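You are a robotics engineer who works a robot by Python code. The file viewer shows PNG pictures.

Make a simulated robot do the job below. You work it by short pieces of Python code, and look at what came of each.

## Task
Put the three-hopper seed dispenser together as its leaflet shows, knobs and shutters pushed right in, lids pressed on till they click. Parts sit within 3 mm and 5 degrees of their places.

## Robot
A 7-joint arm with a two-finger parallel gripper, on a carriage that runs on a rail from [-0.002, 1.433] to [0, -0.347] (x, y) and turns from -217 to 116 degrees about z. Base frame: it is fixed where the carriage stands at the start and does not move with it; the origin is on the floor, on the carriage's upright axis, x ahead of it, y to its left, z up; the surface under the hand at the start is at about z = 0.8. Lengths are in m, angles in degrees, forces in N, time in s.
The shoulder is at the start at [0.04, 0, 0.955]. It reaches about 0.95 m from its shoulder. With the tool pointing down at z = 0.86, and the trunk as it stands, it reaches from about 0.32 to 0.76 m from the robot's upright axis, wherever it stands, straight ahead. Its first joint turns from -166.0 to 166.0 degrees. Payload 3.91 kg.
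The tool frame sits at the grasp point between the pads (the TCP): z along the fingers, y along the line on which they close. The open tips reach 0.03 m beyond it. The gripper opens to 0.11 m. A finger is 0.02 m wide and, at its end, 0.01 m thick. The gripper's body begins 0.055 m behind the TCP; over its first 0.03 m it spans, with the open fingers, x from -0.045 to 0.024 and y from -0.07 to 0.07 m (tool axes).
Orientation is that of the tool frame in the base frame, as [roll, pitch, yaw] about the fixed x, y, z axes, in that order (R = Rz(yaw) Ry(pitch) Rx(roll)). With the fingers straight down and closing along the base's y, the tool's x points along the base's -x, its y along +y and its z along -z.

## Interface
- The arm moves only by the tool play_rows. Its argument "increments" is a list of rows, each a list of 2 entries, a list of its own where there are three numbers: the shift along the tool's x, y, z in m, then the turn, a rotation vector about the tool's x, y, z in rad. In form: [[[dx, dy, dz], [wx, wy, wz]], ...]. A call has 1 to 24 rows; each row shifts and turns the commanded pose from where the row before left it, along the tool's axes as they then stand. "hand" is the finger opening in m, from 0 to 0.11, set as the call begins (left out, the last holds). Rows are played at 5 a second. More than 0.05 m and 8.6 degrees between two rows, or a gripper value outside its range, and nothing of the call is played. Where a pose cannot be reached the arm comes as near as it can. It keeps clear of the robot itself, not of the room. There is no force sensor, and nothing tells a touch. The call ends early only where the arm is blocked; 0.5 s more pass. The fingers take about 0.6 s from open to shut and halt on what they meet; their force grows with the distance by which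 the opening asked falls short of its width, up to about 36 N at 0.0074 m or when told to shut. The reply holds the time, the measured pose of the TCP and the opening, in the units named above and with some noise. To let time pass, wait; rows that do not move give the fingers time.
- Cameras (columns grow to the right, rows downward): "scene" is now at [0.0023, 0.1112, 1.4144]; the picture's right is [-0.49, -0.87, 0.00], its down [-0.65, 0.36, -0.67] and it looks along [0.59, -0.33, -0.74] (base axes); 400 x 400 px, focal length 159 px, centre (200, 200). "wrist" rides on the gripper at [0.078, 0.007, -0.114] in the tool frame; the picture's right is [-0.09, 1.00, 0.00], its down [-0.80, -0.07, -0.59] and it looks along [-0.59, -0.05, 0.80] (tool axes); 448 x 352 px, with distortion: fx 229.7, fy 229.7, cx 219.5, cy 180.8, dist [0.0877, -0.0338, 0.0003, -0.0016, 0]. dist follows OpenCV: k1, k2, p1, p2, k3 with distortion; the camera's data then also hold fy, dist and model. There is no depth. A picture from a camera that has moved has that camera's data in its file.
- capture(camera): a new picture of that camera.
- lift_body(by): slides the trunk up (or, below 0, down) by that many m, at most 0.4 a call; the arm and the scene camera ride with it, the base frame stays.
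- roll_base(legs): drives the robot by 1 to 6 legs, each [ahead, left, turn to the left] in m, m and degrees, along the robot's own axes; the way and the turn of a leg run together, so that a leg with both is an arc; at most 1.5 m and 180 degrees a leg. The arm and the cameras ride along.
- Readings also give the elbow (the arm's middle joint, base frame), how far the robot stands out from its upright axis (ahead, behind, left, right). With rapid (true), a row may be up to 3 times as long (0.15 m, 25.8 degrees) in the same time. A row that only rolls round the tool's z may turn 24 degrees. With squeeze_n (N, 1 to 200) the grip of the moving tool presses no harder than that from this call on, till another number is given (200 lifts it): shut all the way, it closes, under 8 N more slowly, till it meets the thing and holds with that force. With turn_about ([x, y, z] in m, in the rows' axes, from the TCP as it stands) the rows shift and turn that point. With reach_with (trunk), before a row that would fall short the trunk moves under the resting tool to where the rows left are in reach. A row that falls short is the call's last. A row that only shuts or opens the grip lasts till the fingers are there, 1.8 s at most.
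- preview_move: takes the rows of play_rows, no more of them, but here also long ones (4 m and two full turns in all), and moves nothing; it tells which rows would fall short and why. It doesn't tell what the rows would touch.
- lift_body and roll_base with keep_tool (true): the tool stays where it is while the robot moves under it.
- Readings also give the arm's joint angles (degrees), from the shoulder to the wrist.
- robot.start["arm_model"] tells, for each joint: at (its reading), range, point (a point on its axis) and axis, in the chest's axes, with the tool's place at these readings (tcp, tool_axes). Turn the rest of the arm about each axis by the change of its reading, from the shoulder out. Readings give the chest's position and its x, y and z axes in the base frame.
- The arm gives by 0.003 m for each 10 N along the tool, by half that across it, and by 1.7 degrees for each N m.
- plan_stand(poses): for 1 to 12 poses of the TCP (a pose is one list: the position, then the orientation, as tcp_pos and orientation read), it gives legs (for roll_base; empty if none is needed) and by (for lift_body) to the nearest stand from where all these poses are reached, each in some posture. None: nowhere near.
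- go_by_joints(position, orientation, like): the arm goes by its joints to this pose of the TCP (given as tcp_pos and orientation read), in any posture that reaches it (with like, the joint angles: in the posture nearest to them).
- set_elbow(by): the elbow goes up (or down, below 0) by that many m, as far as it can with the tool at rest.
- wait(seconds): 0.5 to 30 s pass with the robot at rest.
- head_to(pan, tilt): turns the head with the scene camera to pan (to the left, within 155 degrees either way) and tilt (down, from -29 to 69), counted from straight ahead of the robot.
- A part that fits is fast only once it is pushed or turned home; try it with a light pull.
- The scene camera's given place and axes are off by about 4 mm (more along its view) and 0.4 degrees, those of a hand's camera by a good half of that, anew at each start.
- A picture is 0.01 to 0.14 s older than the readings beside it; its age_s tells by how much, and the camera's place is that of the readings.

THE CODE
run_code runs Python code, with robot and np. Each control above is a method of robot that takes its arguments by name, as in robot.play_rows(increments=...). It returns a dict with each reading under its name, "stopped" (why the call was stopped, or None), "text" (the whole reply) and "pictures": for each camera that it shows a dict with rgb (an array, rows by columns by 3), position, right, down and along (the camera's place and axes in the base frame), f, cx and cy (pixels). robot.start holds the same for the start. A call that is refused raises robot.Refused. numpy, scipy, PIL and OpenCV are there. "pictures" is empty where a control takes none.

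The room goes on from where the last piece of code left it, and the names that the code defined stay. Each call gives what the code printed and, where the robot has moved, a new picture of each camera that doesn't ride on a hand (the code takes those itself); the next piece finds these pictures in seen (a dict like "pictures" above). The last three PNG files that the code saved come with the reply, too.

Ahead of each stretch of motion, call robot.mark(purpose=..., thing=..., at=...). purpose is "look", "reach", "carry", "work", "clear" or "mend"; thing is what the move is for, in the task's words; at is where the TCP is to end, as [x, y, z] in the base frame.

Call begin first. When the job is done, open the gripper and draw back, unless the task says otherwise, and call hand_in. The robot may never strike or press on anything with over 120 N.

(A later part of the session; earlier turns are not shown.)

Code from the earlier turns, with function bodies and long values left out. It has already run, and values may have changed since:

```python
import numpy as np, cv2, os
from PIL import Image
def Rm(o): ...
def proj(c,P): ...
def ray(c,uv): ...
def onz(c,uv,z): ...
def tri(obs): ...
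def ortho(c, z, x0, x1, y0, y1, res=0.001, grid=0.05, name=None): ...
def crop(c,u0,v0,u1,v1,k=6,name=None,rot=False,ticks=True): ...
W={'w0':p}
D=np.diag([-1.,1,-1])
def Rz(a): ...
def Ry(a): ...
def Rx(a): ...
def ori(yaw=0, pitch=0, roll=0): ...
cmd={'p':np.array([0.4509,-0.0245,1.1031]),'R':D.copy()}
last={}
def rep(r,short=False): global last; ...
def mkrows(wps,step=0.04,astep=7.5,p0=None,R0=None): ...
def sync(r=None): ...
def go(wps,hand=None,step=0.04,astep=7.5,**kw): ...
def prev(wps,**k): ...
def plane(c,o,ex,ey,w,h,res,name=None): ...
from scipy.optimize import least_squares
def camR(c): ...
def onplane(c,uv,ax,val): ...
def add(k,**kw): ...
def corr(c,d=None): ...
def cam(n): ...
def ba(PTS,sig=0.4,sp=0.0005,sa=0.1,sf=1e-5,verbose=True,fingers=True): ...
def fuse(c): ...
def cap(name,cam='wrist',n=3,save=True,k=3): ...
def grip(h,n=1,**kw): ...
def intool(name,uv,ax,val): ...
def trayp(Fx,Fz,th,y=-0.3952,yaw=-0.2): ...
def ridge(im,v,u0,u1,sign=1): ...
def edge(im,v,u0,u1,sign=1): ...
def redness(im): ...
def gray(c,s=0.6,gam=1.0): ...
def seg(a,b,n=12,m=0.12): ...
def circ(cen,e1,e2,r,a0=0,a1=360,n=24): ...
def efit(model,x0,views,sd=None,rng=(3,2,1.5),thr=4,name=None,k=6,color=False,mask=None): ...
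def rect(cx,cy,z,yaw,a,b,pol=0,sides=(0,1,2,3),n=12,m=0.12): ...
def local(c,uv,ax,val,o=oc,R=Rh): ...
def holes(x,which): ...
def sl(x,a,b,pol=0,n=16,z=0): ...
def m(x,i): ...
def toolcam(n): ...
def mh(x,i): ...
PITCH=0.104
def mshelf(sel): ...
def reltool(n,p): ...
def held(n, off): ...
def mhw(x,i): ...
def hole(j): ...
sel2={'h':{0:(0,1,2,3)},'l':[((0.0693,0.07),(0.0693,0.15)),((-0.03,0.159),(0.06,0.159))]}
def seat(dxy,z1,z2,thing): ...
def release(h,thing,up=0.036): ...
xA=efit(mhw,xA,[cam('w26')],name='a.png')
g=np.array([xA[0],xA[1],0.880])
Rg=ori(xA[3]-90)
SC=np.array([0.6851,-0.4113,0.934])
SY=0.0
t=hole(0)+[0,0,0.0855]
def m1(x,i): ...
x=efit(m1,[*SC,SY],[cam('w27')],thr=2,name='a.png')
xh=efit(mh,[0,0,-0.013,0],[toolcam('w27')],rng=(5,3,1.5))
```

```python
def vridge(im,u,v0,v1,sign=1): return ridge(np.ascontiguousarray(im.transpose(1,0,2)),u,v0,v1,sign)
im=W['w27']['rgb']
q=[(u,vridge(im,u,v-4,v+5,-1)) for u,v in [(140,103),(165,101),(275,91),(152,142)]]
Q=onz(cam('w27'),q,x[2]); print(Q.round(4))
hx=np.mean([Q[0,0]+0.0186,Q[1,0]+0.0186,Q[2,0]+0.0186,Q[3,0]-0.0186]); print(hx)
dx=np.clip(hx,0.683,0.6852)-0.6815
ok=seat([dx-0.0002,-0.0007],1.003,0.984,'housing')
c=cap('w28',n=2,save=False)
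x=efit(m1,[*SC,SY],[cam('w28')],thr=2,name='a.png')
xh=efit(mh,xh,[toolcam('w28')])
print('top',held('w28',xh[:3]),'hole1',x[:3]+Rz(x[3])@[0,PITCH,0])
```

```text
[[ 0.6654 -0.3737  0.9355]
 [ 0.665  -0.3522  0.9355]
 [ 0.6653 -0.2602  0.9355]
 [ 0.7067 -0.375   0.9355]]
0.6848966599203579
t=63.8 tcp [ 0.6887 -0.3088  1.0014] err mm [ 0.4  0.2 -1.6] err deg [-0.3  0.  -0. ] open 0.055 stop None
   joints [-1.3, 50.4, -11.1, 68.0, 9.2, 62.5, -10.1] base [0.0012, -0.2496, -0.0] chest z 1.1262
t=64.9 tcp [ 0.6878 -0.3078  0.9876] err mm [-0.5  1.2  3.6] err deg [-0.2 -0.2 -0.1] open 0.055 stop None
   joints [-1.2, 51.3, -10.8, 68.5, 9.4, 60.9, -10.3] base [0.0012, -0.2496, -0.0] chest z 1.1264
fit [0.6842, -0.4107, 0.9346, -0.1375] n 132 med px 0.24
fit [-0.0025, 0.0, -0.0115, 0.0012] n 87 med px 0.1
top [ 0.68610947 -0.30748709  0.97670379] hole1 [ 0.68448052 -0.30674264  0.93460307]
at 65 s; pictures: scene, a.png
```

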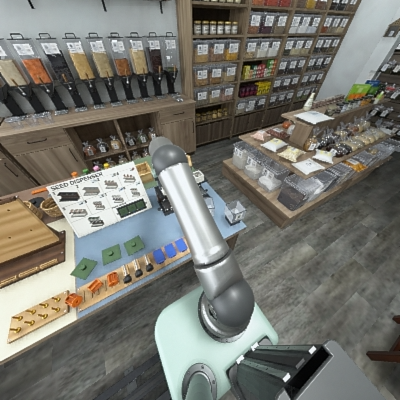

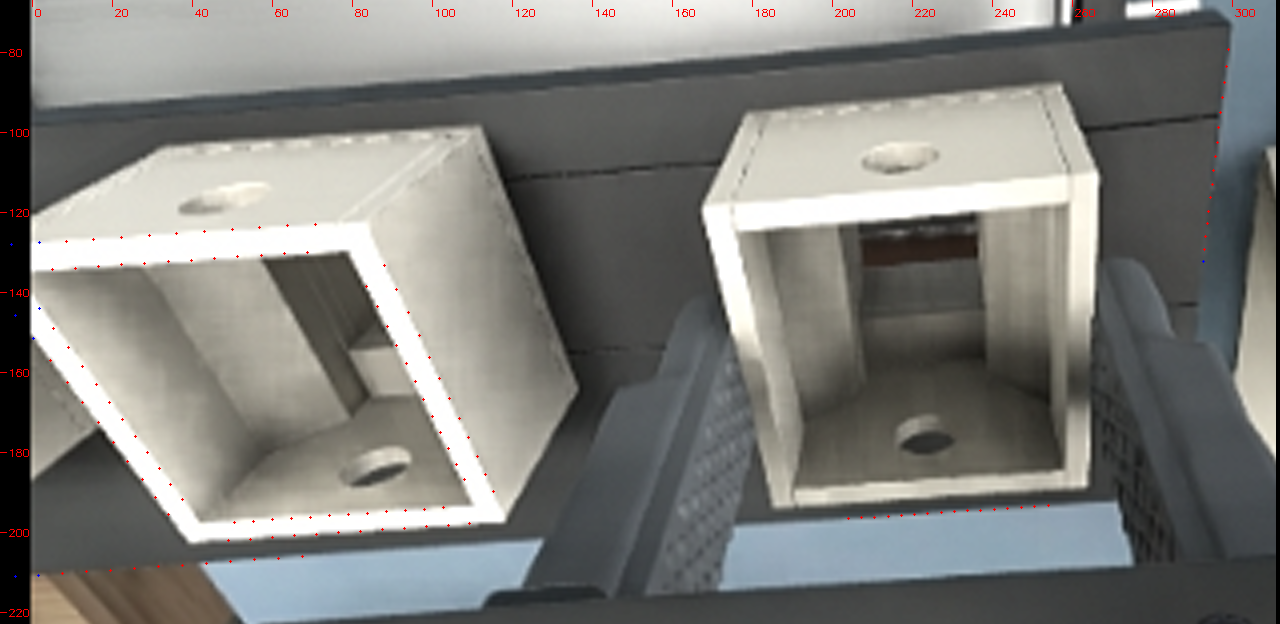

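```python
release(0.072,'housing')
robot.mark(purpose='reach',thing='rotor',at=[0.385,0.085,0.87])
wp=[([0.687,-0.307,1.025],None),([0.39,0.09,0.96],ori(0))]
prev(wp+[([0.385,0.085,0.86],None)],step=0.048)
r=go(wp,step=0.048)
c=cap('w29',n=5)
```

```text
t=65.7 tcp [ 0.6873 -0.3078  0.9874] err mm [-0.7  0.6 -0.2] err deg [-0.2 -0.2 -0.1] open 0.0719 stop None
   joints [-1.2, 51.2, -10.8, 68.7, 9.4, 60.7, -10.3] base [0.0012, -0.2496, -0.0] chest z 1.1261
15 every row is in reach
t=68.6 tcp [0.3894 0.0912 0.9566] err mm [-0.6  1.2 -3.4] err deg [-0.5 -0.2 -0.1] open 0.0719 stop None
   joints [-51.8, 33.3, -9.0, 109.1, 7.2, 38.3, 38.6] base [0.0012, -0.2497, -0.0] chest z 1.1248
at 69 s; pictures: scene, w29.png
```

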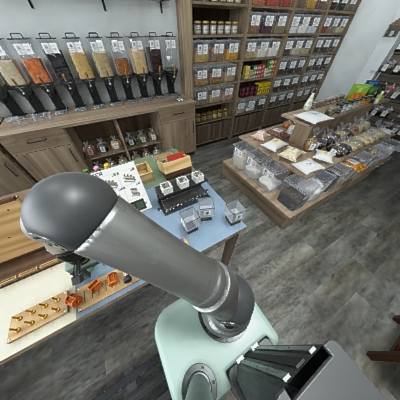

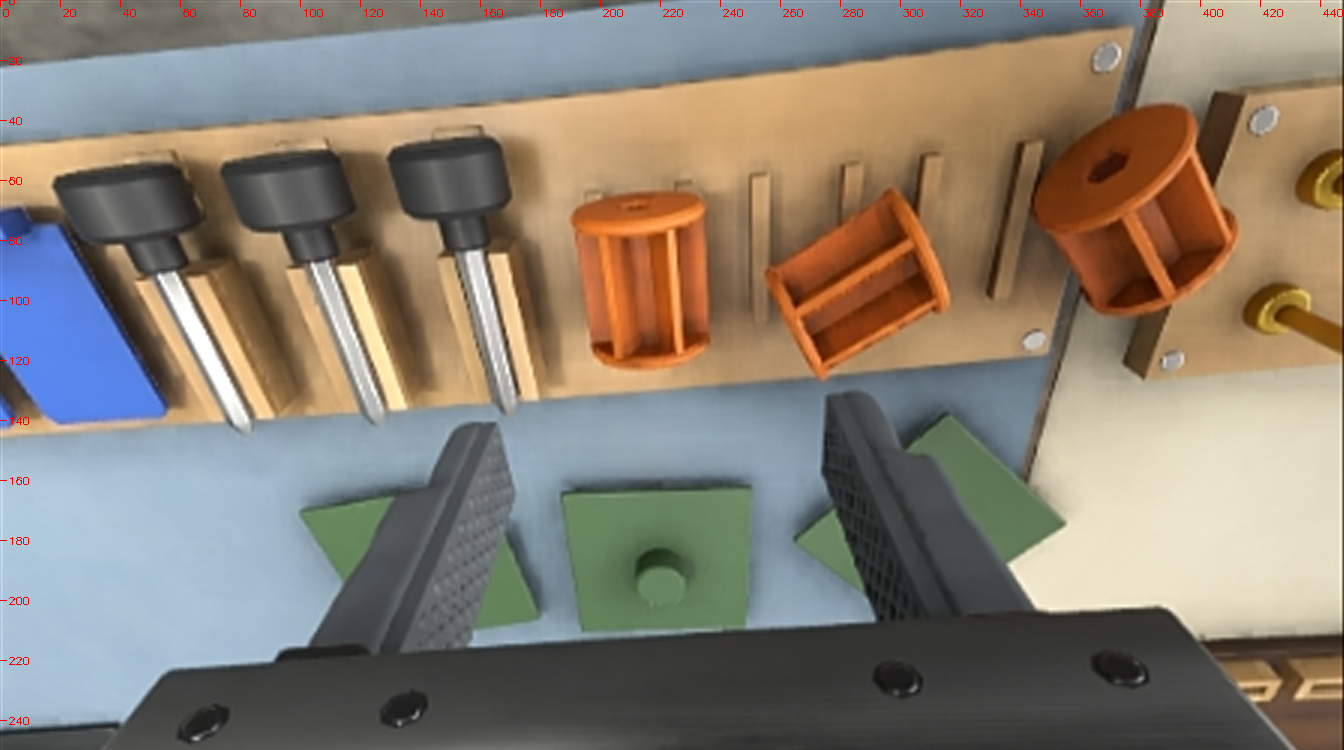

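```python
c=cap('w29',n=12,save=False)
crop(W['w29'],180,25,425,135,6,'a.png')
crop(W['w29'],10,35,190,150,8,'b.png')
A_=crop(W['w6'],322,0,425,150,7); B_=crop(W['w8'],400,150,448,270,7)
Image.fromarray(np.concatenate([A_,np.pad(B_,((0,A_.shape[0]-B_.shape[0]),(0,0),(0,0)))],1)).save('c.png')
```

```text
at 69 s; pictures: a.png, b.png, c.png
```

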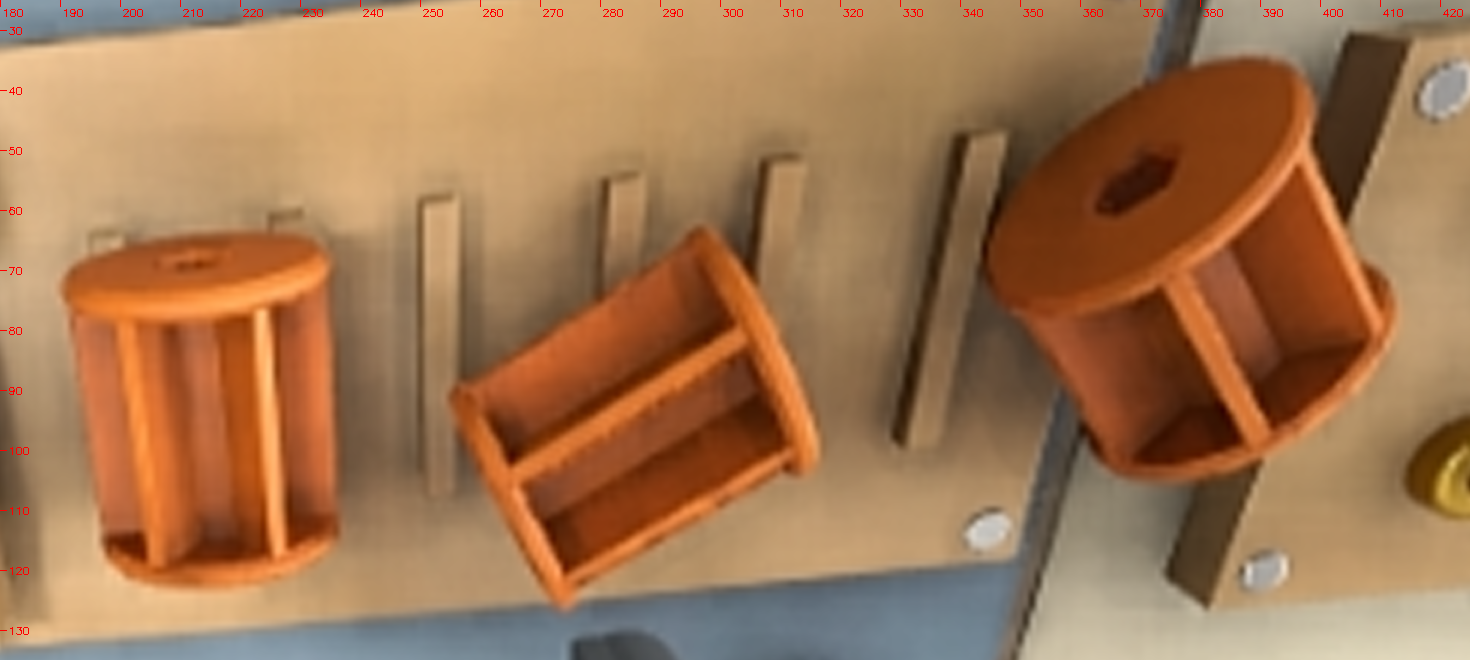

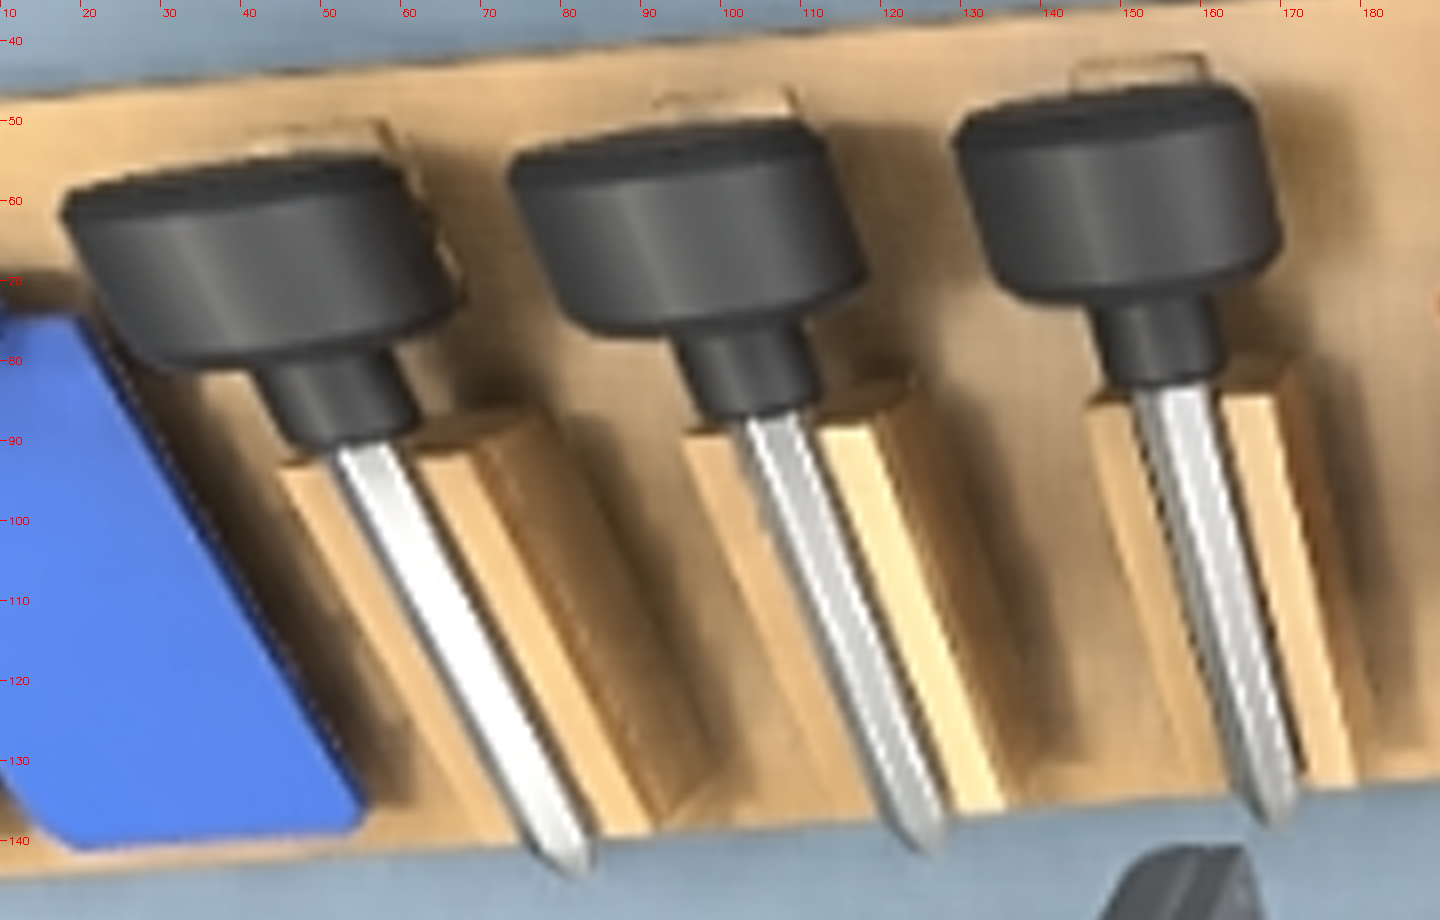

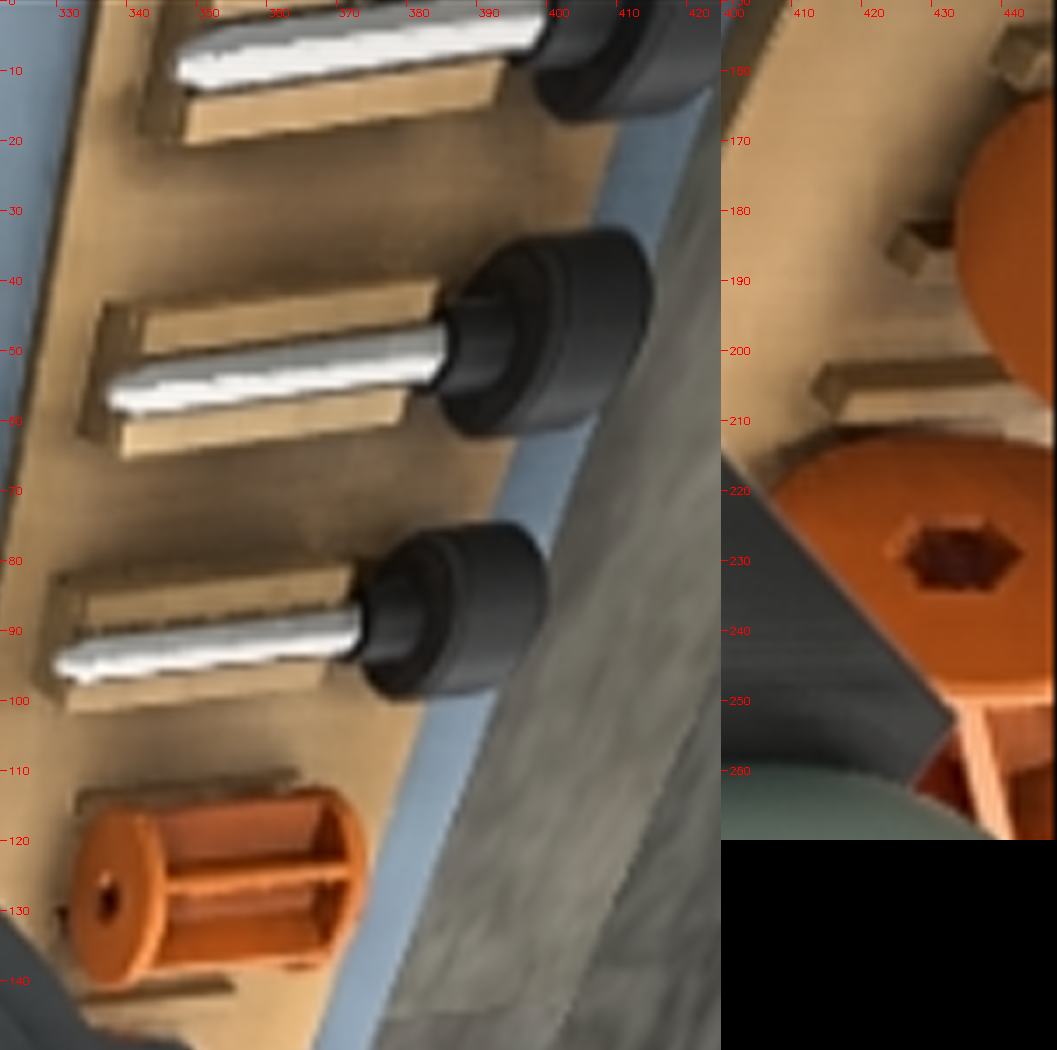

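```python
def rframe(x):
    R=Rz(x[3])@Ry(x[4])@Rx(x[5]); return np.array(x[:3]),R   # axis = R[:,0]; a vane along R[:,2]
def rotor_edges(x,c,Rr,L,td=0.003,tv=0.003,Rv=None,hexr=None):
    o,R=rframe(x); ax=R[:,0]; Rv=Rr-0.0007 if Rv is None else Rv
    v=c['position']-o; out=[]
    vp=v-ax*(v@ax); dist=np.linalg.norm(vp); e1=vp/dist; e2=np.cross(ax,e1)
    for sgn in (1,-1):
        ce=o+ax*sgn*L/2
        if (c['position']-ce)@ax*sgn>0.01:   # outer face seen: far half of outer rim, near half of inner rim
            out.append((*circ(ce-ax*sgn*0.0004,e1,e2,Rr,100,260,14),0)); out.append((*circ(ce-ax*sgn*(td-0.0004),e1,e2,Rr,-75,75,14),0))
        else: out.append((*circ(ce-ax*sgn*0.0004,e1,e2,Rr,-80,80,16),0))
    return out
def vane_edges(x,ks,L,Rv,tv):
    o,R=rframe(x); out=[]
    for k,sides in ks:
        Rk=R@Rx(60*k)
        for s_ in sides: out.append((*seg(o+Rk@[-L/2+0.006,s_*tv/2,Rv],o+Rk@[L/2-0.006,s_*tv/2,Rv],8),0))
    return out
# initial guesses by points
def rinit(obs,x0,Rr=0.021,L=0.045):
    def f(x):
        o,R=rframe(x); res=[]
        for n,(k,a,r_),uv in obs: res.append(proj(cam(n),o+R@Rx(60*k)@[a*x[7]/2,0,r_*x[6]])[0]-uv)
        return np.concatenate(res+[[(x[6]-Rr)/0.002,(x[7]-L)/0.002]])
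    so=least_squares(f,[*x0,Rr,L],x_scale=[.001]*3+[1]*3+[.001]*2); print(so.x.round(4).tolist(),so.fun.round(1)); return so.x
e=0.87
x1=rinit([('w29',(0,-1,0),(211.5,68.3)),('w29',(0,-e,.97),(223.7,76.7)),('w29',(0,e,.97),(226.3,117.5)),('w29',(1,-e,.97),(201.2,78.5)),('w29',(1,e,.97),(206,119)),
 ('w6',(0,1,0),(337.3,128.3)),('w6',(1,e,.97),(345.8,126.7)),('w6',(1,-e,.97),(371,124)),('w0',(1,e,.97),(295.8,21)),('w0',(0,e,.97),(312.5,18.7))],[0.385,0.085,0.83,0,0,-30])
x2=rinit([('w29',(0,-e,.97),(303.5,81.5)),('w29',(0,e,.97),(265.7,104)),('w29',(-1,-e,.97),(311.5,101)),('w29',(-1,e,.97),(274,122.3)),('w8',(0,1,0),(434.3,229.7)),('w0',(0,1,0),(339,15.6)),('w8',(0,e,.97),(435.5,251))],[0.395,0.16,0.83,-60,0,0])
x3=rinit([('w29',(0,-1,0),(369.5,55.5)),('w29',(0,-e,.97),(376,72)),('w29',(0,e,.97),(390,98.5)),('w29',(-1,-e,.97),(397,51.5)),('w29',(-1,e,.97),(409.3,79.5))],[0.38,0.245,0.83,35,0,0],x1[6],x1[7])
```

```text
[0.3803, 0.0851, 0.8341, 0.7149, 0.4288, -30.7411, 0.0207, 0.0434] [ 0.8  0.9 -0.1 -0.7  0.9 -0.  -0.1  0.1  1.1  0.6  0.6 -0.5 -0.1 -0.4
  1.3 -0.6 -0.6  0.1 -1.2 -0.  -0.1 -0.8]
[0.3938, 0.1538, 0.8268, -66.9184, -24.0676, 7.783, 0.0152, 0.0466] [ 3.9  3.9  8.2  5.8 -4.3 -3.5  1.5 -1.6 -3.5 -1.  -1.3  1.3  8.  -6.9
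 -2.9  0.8]
[0.378, 0.2396, 0.8287, 42.7212, 13.5684, 19.763, 0.0203, 0.0436] [-0.   0.2 -0.   0.3 -0.1 -0.5  0.1 -0.4  0.1  0.4 -0.2  0.1]
at 69 s; pictures: none, as the robot has not moved
```

```python
x2=rinit([('w29',(0,-e,.97),(303.5,81.5)),('w29',(0,e,.97),(265.7,104)),('w29',(-1,-e,.97),(311.5,101)),('w29',(-1,e,.97),(274,122.3)),('w8',(0,1,0),(434.3,229.7)),('w0',(0,1,0),(339,15.6))],[0.395,0.16,0.83,-60,0,0],0.021,0.044)
def rfit(x0,ns,vanes,name,fix=None):
    cs=[cam(n) if isinstance(n,str) else n for n in ns]
    def m(x,i): return rotor_edges(x,cs[i],x[6],x[7],x[8])+vane_edges(x,vanes[i],x[7],x[10],x[9])
    sd=[1,1,1,99,99,99]+([.002,.002,.001,.001,.002] if fix is None else [1e-6]*5)
    return efit(m,[*x0[:6],*(fix if fix is not None else [0.021,0.044,0.003,0.0025,0.0203])],cs,sd=sd,color=True,name=name,k=10,rng=(2,1.5,1.2),thr=3)
B=(1,-1)
r1=rfit(x1,['w29','w6'],[[(0,B),(1,B)],[(1,B)]],'a.png')
r2=rfit(x2,['w29'],[[(0,B),(-1,B)]],'b.png',r1[6:])
r3=rfit(x3,['w29'],[[(0,B),(-1,B)]],'c.png',r1[6:])
```

```text
[0.3913, 0.1531, 0.837, -64.0581, -2.9371, 35.5097, 0.0204, 0.0425] [ 0.3 -0.3 -0.3  0.2 -0.1  0.2  0.1 -0.1 -0.1  0.3 -0.6 -0.2 -0.3 -0.8]
fit [0.3805, 0.0854, 0.834, 0.1639, -0.3471, -28.7097, 0.0198, 0.0457, 0.0044, 0.0, 0.0225] n 123 med px 0.09
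Traceback (most recent call last):
  File "code54", line 10, in <module>
    r2=rfit(x2,['w29'],[[(0,B),(-1,B)]],'b.png',r1[6:])
  File "code54", line 7, in rfit
    return efit(m,[*x0[:6],*(fix if fix is not None else [0.021,0.044,0.003,0.0025,0.0203])],cs,sd=sd,color=True,name=name,k=10,rng=(2,1.5,1.2),thr=3)
  File "code36", line 35, in efit
    so=least_squares(f,x,loss='cauchy',x_scale=np.minimum(sd,1.0)); x=so.x
  File "code36", line 33, in f
    ok,q,nn=obs[i]; res.append((((proj(c,pts(x,i)[0])-q)*nn).sum(1)/0.5)[ok])
                                  ~~~~~~~~~~~~~~~~~~~^~
ValueError: operands could not be broadcast together with shapes (76,2) (64,2)
at 69 s; pictures: a.png
```

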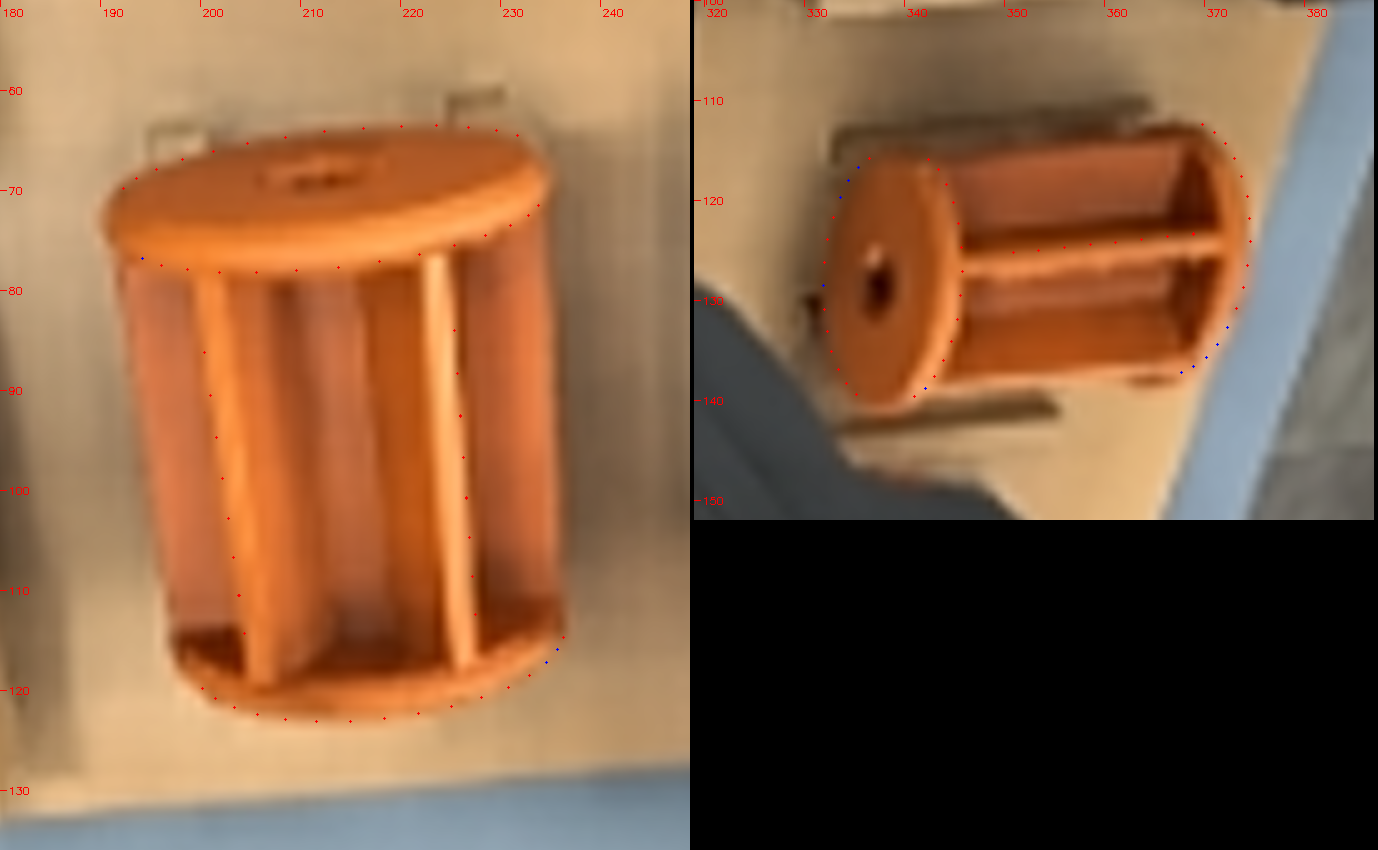

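```python
RR,RL,TD,TV,RV=0.020,0.045,0.003,0.0028,0.0195
def rotor_edges(x,c,x0,Rr,L,td):
    o,R=rframe(x); ax=R[:,0]; o0,R0=rframe(x0)
    v=c['position']-o; out=[]
    vp=v-ax*(v@ax); e1=vp/np.linalg.norm(vp); e2=np.cross(ax,e1)
    for sgn in (1,-1):
        ce=o+ax*sgn*L/2
        if (c['position']-o0)@R0[:,0]*sgn-L/2>0.025:
            out.append((*circ(ce-ax*sgn*0.0004,e1,e2,Rr,95,265,16),0)); out.append((*circ(ce-ax*sgn*(td-0.0002),e1,e2,Rr,-75,75,14),0))
        else: out.append((*circ(ce-ax*sgn*0.0004,e1,e2,Rr,-80,80,16),0))
    return out
def rfit(x0,ns,vanes,name=None,free=False,rng=(2,1.3,1.0),sd6=(1,1,1,99,99,99),mask=None):
    cs=[cam(n) if isinstance(n,str) else n for n in ns]
    def m(x,i): return rotor_edges(x,cs[i],x0,x[6],x[7],x[8])+vane_edges(x,vanes[i],x[7],RV,TV)
    sd=list(sd6)+([.002,.002,.001] if free else [1e-6]*3)
    return efit(m,[*x0[:6],RR,RL,TD],cs,sd=sd,color=True,name=name,k=10,rng=rng,thr=3,mask=mask)
r1=rfit(x1,['w29','w6'],[[(0,B),(1,B)],[(1,B)]],None,True)
RR,RL,TD=r1[6:]
r2=rfit(x2,['w29','w0'],[[(0,B),(-1,B)],[]],'b.png')
r3=rfit(x3,['w29'],[[(0,B),(-1,B)]],'c.png')
def hexov(x,n,sgn,rad=0.0056,k=14):
    o,R=rframe(x); c=cam(n); q=proj(c,[o+R@Rx(30+60*j)@[sgn*RL/2,0,rad] for j in range(6)]); u0,v0=(q.mean(0)-18).astype(int)
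    im=crop(c,u0,v0,u0+36,v0+36,k); cv2.polylines(im,[((q-[u0,v0])*k).astype(np.int32)],True,(0,255,0),1); return im
Image.fromarray(np.concatenate([hexov(r3,'w29',-1),hexov(r2,'w8',1),hexov(r1,'w6',1)],1)).save('a.png')
```

```text
fit [0.3805, 0.0852, 0.8343, 0.1941, -0.4371, -29.5708, 0.0192, 0.0461, 0.0046] n 118 med px 0.18
fit [0.3893, 0.1528, 0.838, -62.5008, -1.7413, 31.3473, 0.0192, 0.0461, 0.0046] n 66 med px 0.18
fit [0.3774, 0.2372, 0.8335, 41.9828, 11.2065, 18.7072, 0.0192, 0.0461, 0.0046] n 69 med px 0.14
at 69 s; pictures: b.png, c.png, a.png
```

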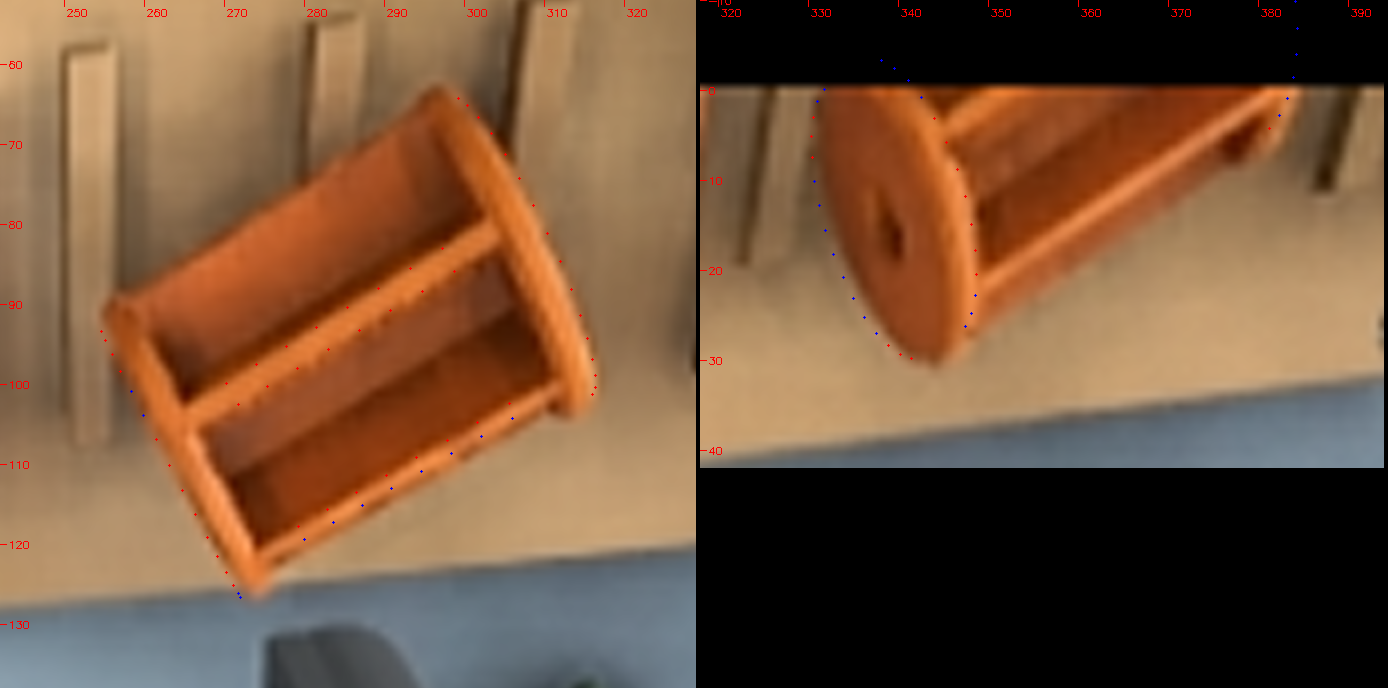

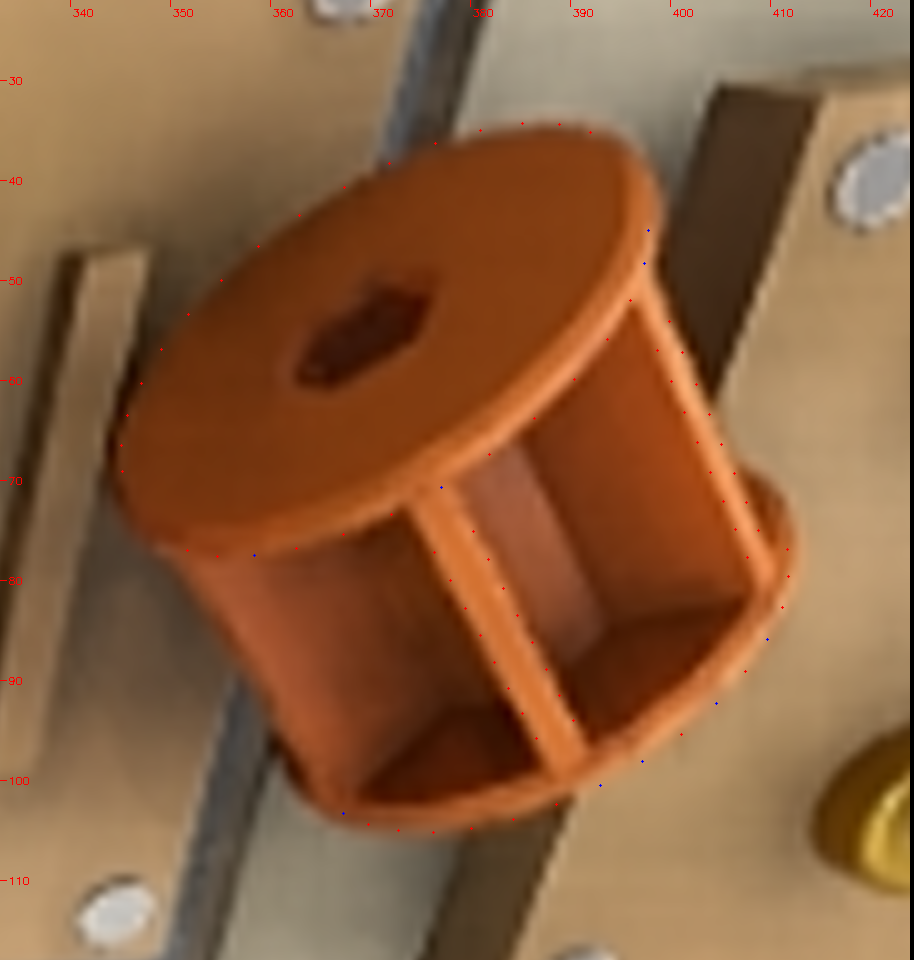

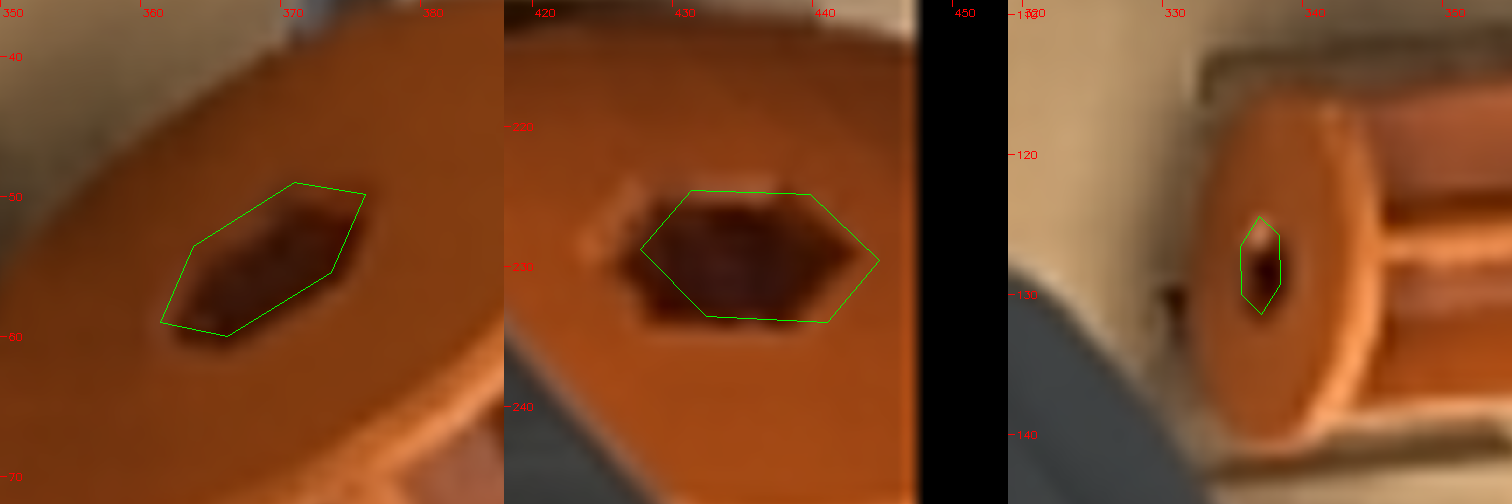

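```python
RR,RL,TD=0.0199,0.0447,0.0034
HT=0.0125
def vanegrip(x,k,back=0.0):
    o,R=rframe(x); Rk=R@Rx(60*k); return o+Rk[:,2]*(HT+0.03+back), Rk@D
r1[3:6]=[0.2,0,-30]
g,Rg=vanegrip(r1,0,0.022)
prev([(g,Rg),(vanegrip(r1,0)[0],None)])
robot.mark(purpose='reach',thing='rotor',at=vanegrip(r1,0)[0].tolist())
r=go([(g,Rg)],hand=0.010,step=0.03)
c=cap('w30',n=3)
rr=rfit(r1,['w30'],[[(0,B),(1,B),(-1,B)]],'a.png',rng=(3,1.5,1),mask=lambda uv,i:~((abs(uv[:,0]-221)<26)&(uv[:,1]>132)))
print(W['w30']['tf'])
```

```text
6 every row is in reach
t=70.0 tcp [0.3821 0.1173 0.8876] err mm [ 1.7 -0.1 -2.6] err deg [-0.3 -0.  -0.3] open 0.0098 stop None
   joints [-67.0, 55.1, -19.0, 87.6, -2.8, 63.7, 54.2] base [0.0012, -0.2497, -0.0] chest z 1.1243
fit [0.3786, 0.0898, 0.8391, 0.0192, -0.3872, -30.0265, 0.0199, 0.0447, 0.0034] n 43 med px 0.12
[0.38181508 0.11763197 0.88752005]
at 70 s; pictures: scene, w30.png, a.png
```

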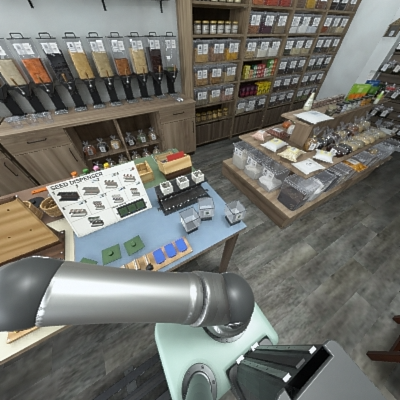

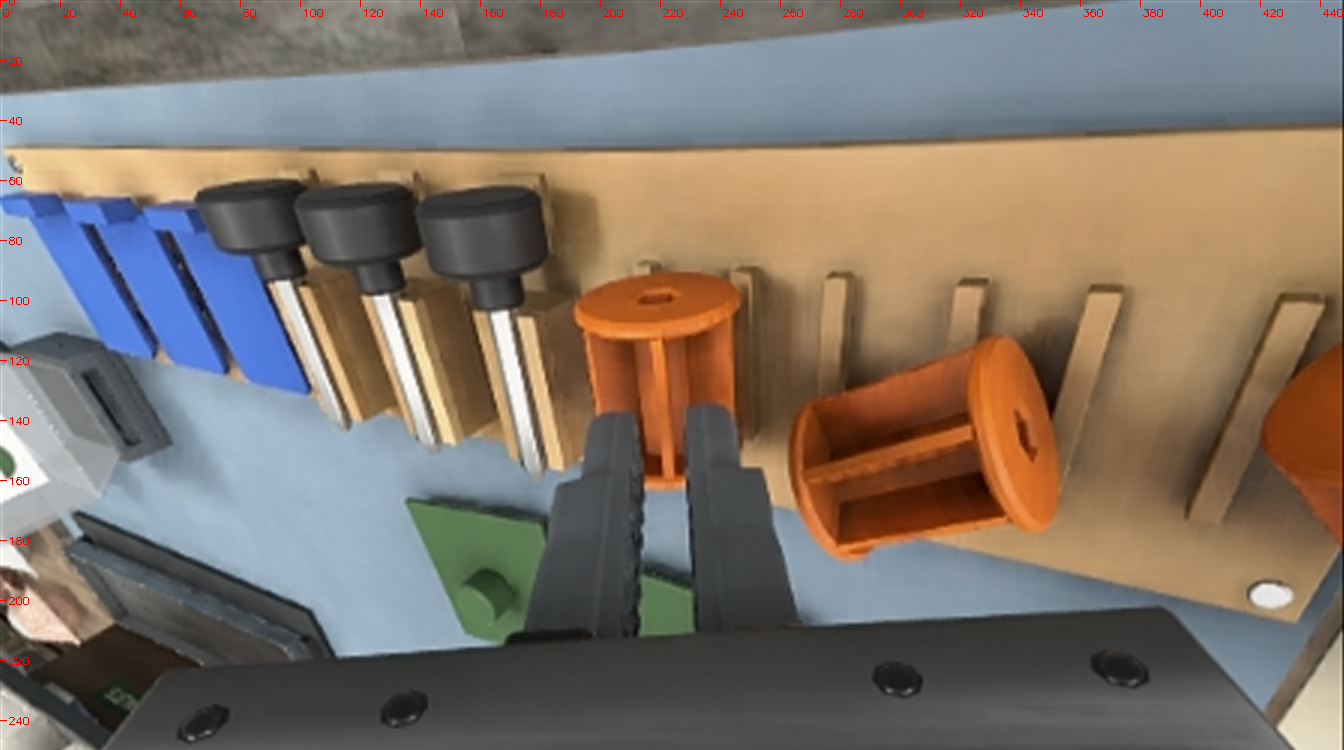

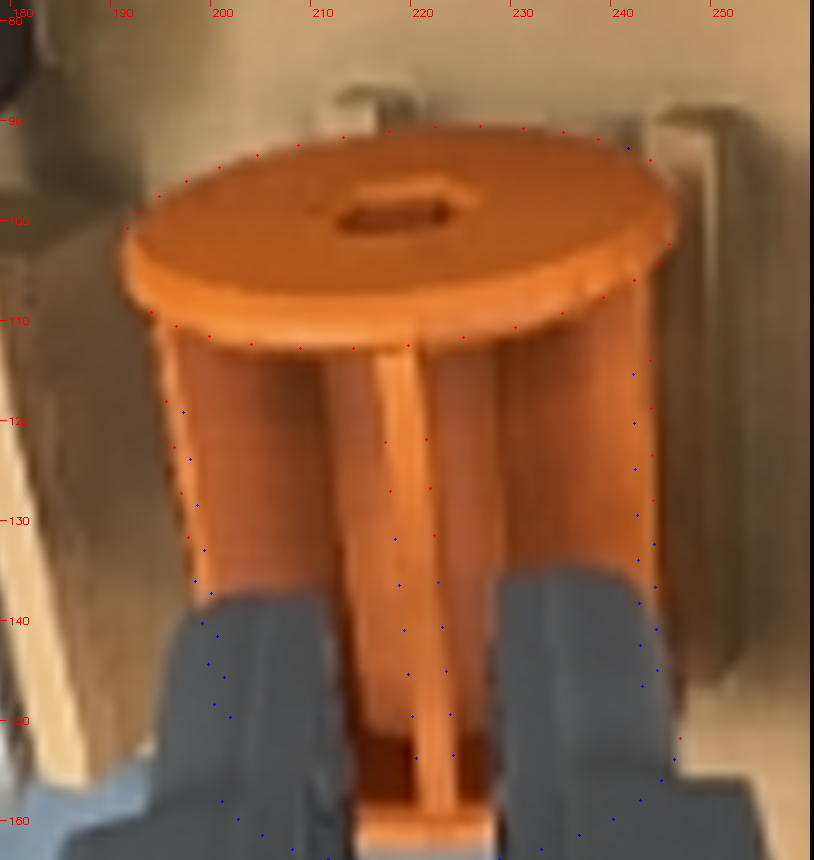

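```python
fm=lambda uv,i:~((abs(uv[:,0]-221)<30)&(uv[:,1]>132)) if i==0 else np.ones(len(uv),bool)
RR,RL,TD=0.0206,0.0445,0.0034; RV=0.020
r1=rfit([0.3805,0.0855,0.834,0.1,0,-30],['w30','w29','w6'],[[(0,B)],[(0,B),(1,B)],[(1,B)]],'a.png',True,mask=fm)
RR,RL,TD=r1[6:]
r2=rfit(x2,['w29','w30'],[[(0,B),(-1,B)],[(0,B)]],'b.png',rng=(3,2,1.3,1))
print(vanegrip(r1,0)[0], reltool('w30',vanegrip(r1,0)[0]))
```

```text
fit [0.3806, 0.0857, 0.8339, 0.2246, -0.5467, -27.0876, 0.0197, 0.0456, 0.0044] n 146 med px 0.19
fit [0.3905, 0.1537, 0.8335, -63.2789, -3.2065, 29.5913, 0.0197, 0.0456, 0.0044] n 86 med px 0.26
[0.38012689 0.10505572 0.8717223 ] [-0.00168069 -0.00286849 -0.0199882 ]
at 70 s; pictures: a.png, b.png
```

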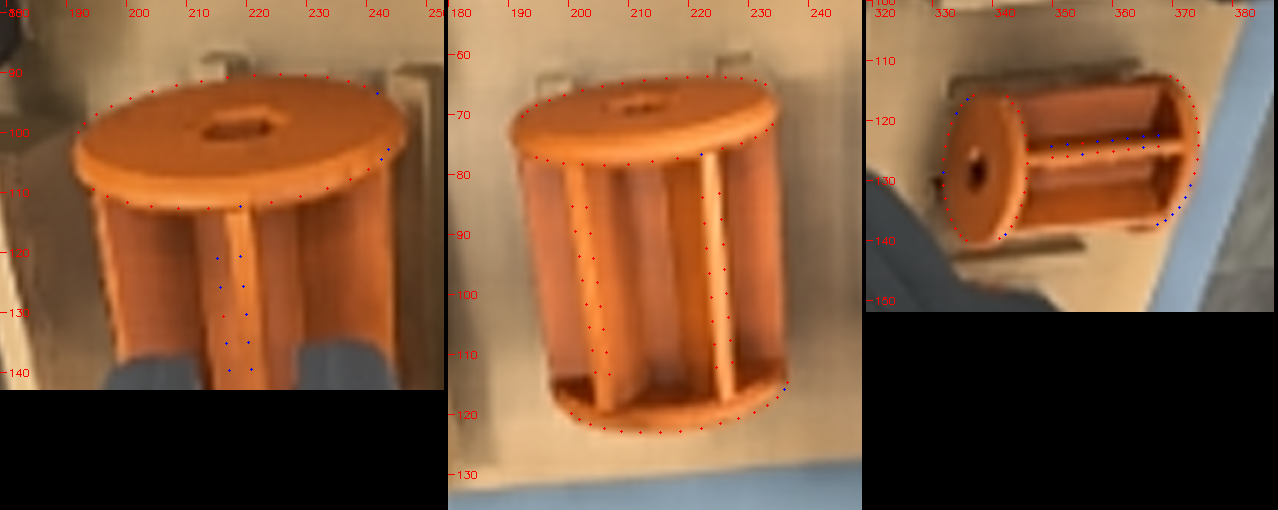

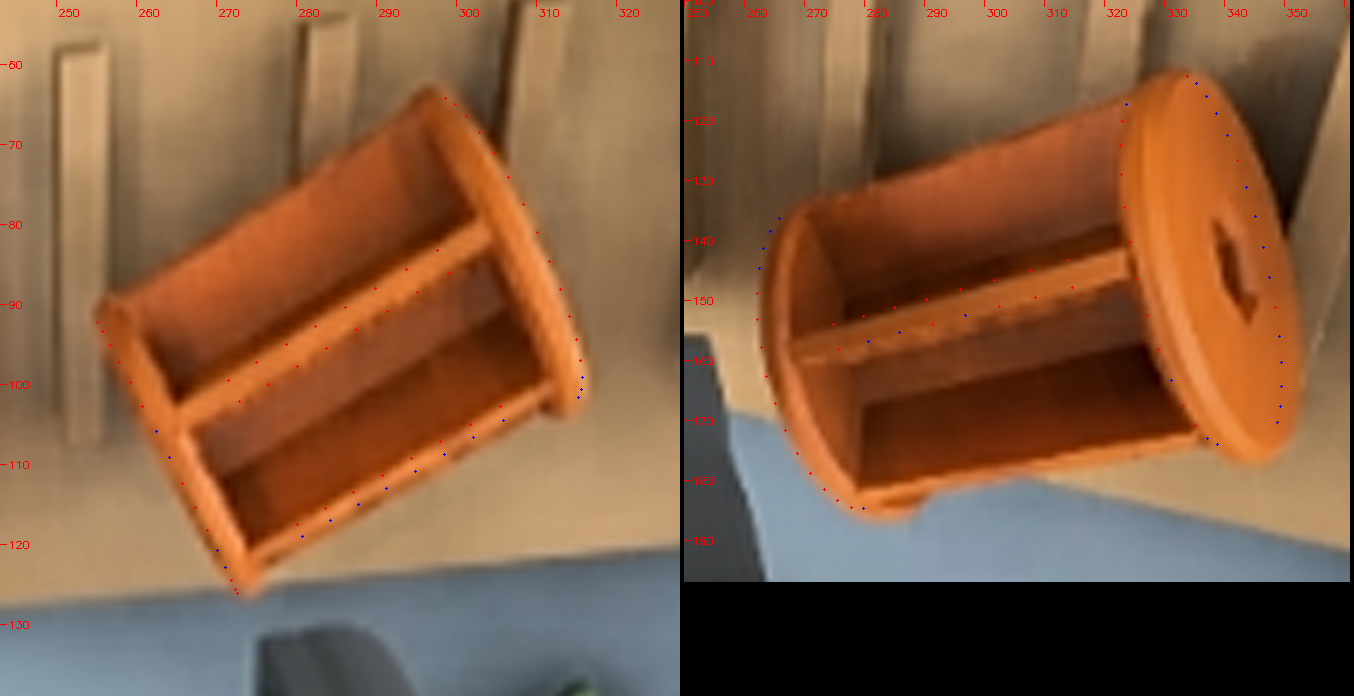

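```python
def rotor_edges(x,c,x0,Rr,L,td):
    o,R=rframe(x); ax=R[:,0]; o0,R0=rframe(x0)
    v=c['position']-o; out=[]
    vp=v-ax*(v@ax); e1=vp/np.linalg.norm(vp); e2=np.cross(ax,e1)
    for sgn in (1,-1):
        ce=o+ax*sgn*L/2
        if (c['position']-o0)@R0[:,0]*sgn-L/2>0.025:
            out.append((*circ(ce-ax*sgn*0.0007,e1,e2,Rr-0.0002,82,284,34),0)); out.append((*circ(ce-ax*sgn*td,e1,e2,Rr,-66,72,12),0))
            out+= [(*circ(ce-ax*sgn*td/2,e1,e2,Rr,a,a+9,4),0) for a in (78,-87)]
        else: out.append((*circ(ce-ax*sgn*0.0007,e1,e2,Rr-0.0002,-84,88,24),0))
    return out
RR,RL,TD=0.021,0.044,0.003; RV=0.0203; TV=0.0026
r1=rfit([0.3805,0.0858,0.834,0.1,0,-30],['w30','w29','w6'],[[(0,B)],[(0,B),(1,B)],[(1,B)]],'a.png',True,mask=fm,rng=(1.5,1.2,1))
r2=rfit([0.3905,0.1537,0.836,-63.3,-2,33],['w29','w30'],[[(0,B),(-1,B)],[(0,B)]],'b.png',True,rng=(3,2,1.3,1))
```

```text
fit [0.3804, 0.0866, 0.8345, 0.3369, -0.1408, -23.943, 0.0205, 0.0457, 0.0038] n 209 med px 0.2
fit [0.391, 0.1548, 0.8332, -62.1697, 0.6782, 33.1118, 0.0208, 0.0463, 0.0035] n 141 med px 0.18
at 70 s; pictures: a.png, b.png
```

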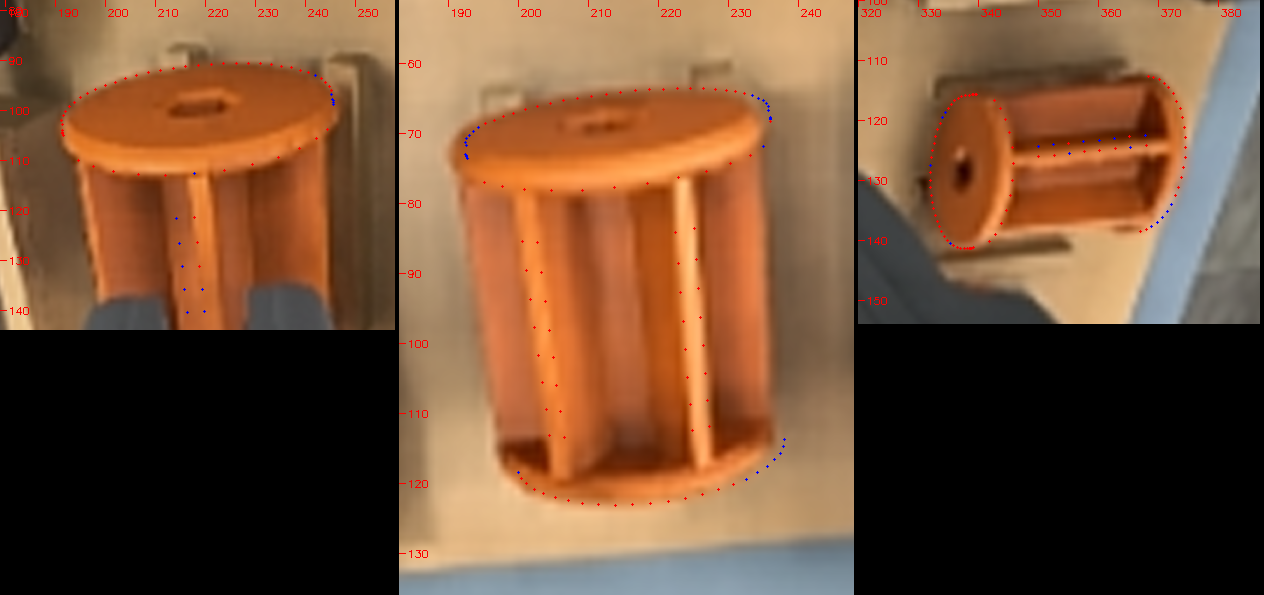

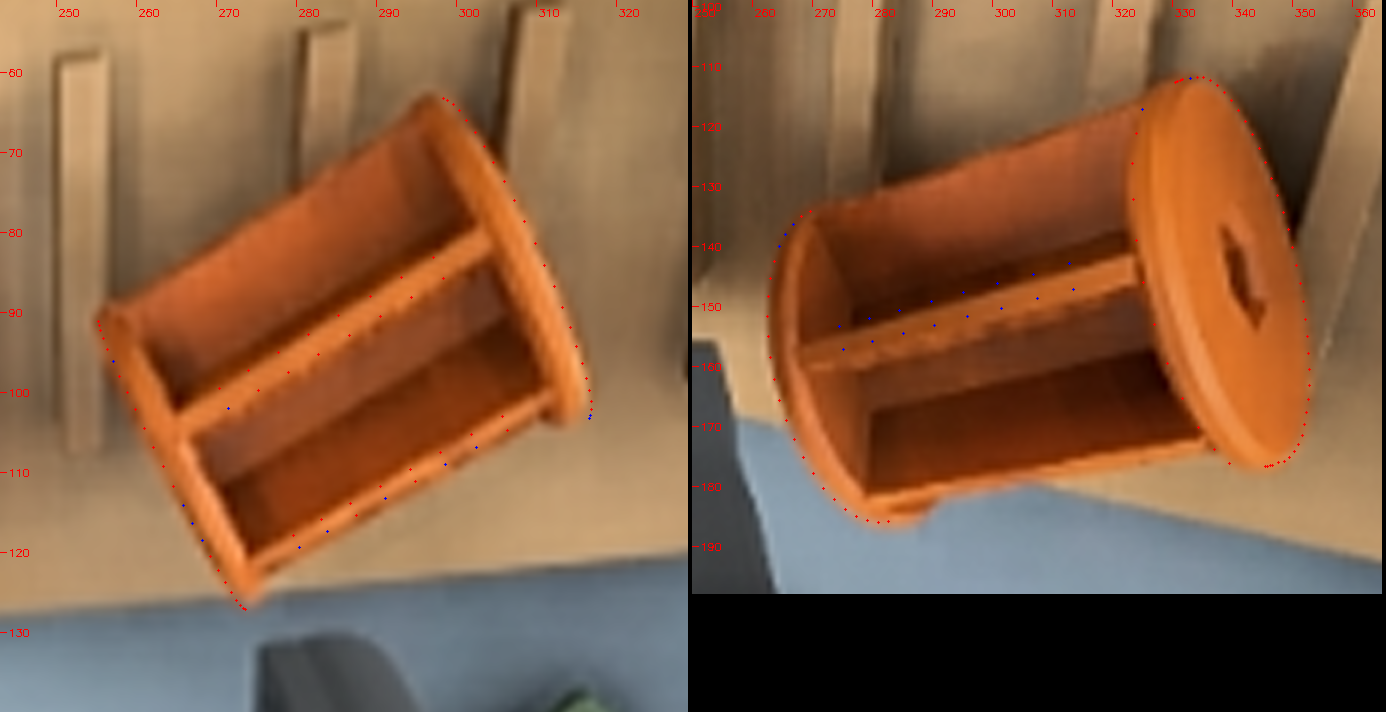

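```python
RR,RL,TD=0.0208,0.0455,0.0036
rr=rfit([0.3805,0.087,0.8345,0.1,0,-30],['w30'],[[(0,B),(1,B),(-1,B)]],None,mask=fm,rng=(2,1.5,1),sd6=(1,1,1,1,0.5,3))
o,R=rframe(rr); rel=reltool('w30',o); print('centre in hand',rel)
dz=rel[2]+HT+0.03
print(dz)
step=Rg@D@np.array([rel[0],rel[1],dz])
r=go([(cmd['p']+step,None)],step=0.008)
c=cap('w31',n=3)
def rhand(n,x0,name='a.png',**k):
    return rfit(x0,[toolcam(n)],[[(0,B)]],name,mask=fm,rng=(4,2,1.3,1),**k)
xr=rhand('w31',[0,0,-0.0425,0,0,0],sd6=(1,1,1,2,2,3))
```

```text
fit [0.3805, 0.0868, 0.8343, 0.1716, -0.1829, -29.9461, 0.0208, 0.0455, 0.0036] n 67 med px 0.12
centre in hand [-0.00129598  0.00032605 -0.06152902]
-0.019029019936817534
t=71.0 tcp [0.3794 0.1085 0.8716] err mm [ 0.3  0.3 -1.9] err deg [-0.2 -0.  -0.3] open 0.0098 stop None
   joints [-66.8, 55.9, -18.8, 89.4, -2.7, 60.9, 54.3] base [0.0012, -0.2496, -0.0] chest z 1.1243
fit [0.0003, 0.0, -0.0429, 0.4844, -0.4837, 0.0, 0.0208, 0.0455, 0.0036] n 49 med px 0.15
at 71 s; pictures: scene, w31.png, a.png
```

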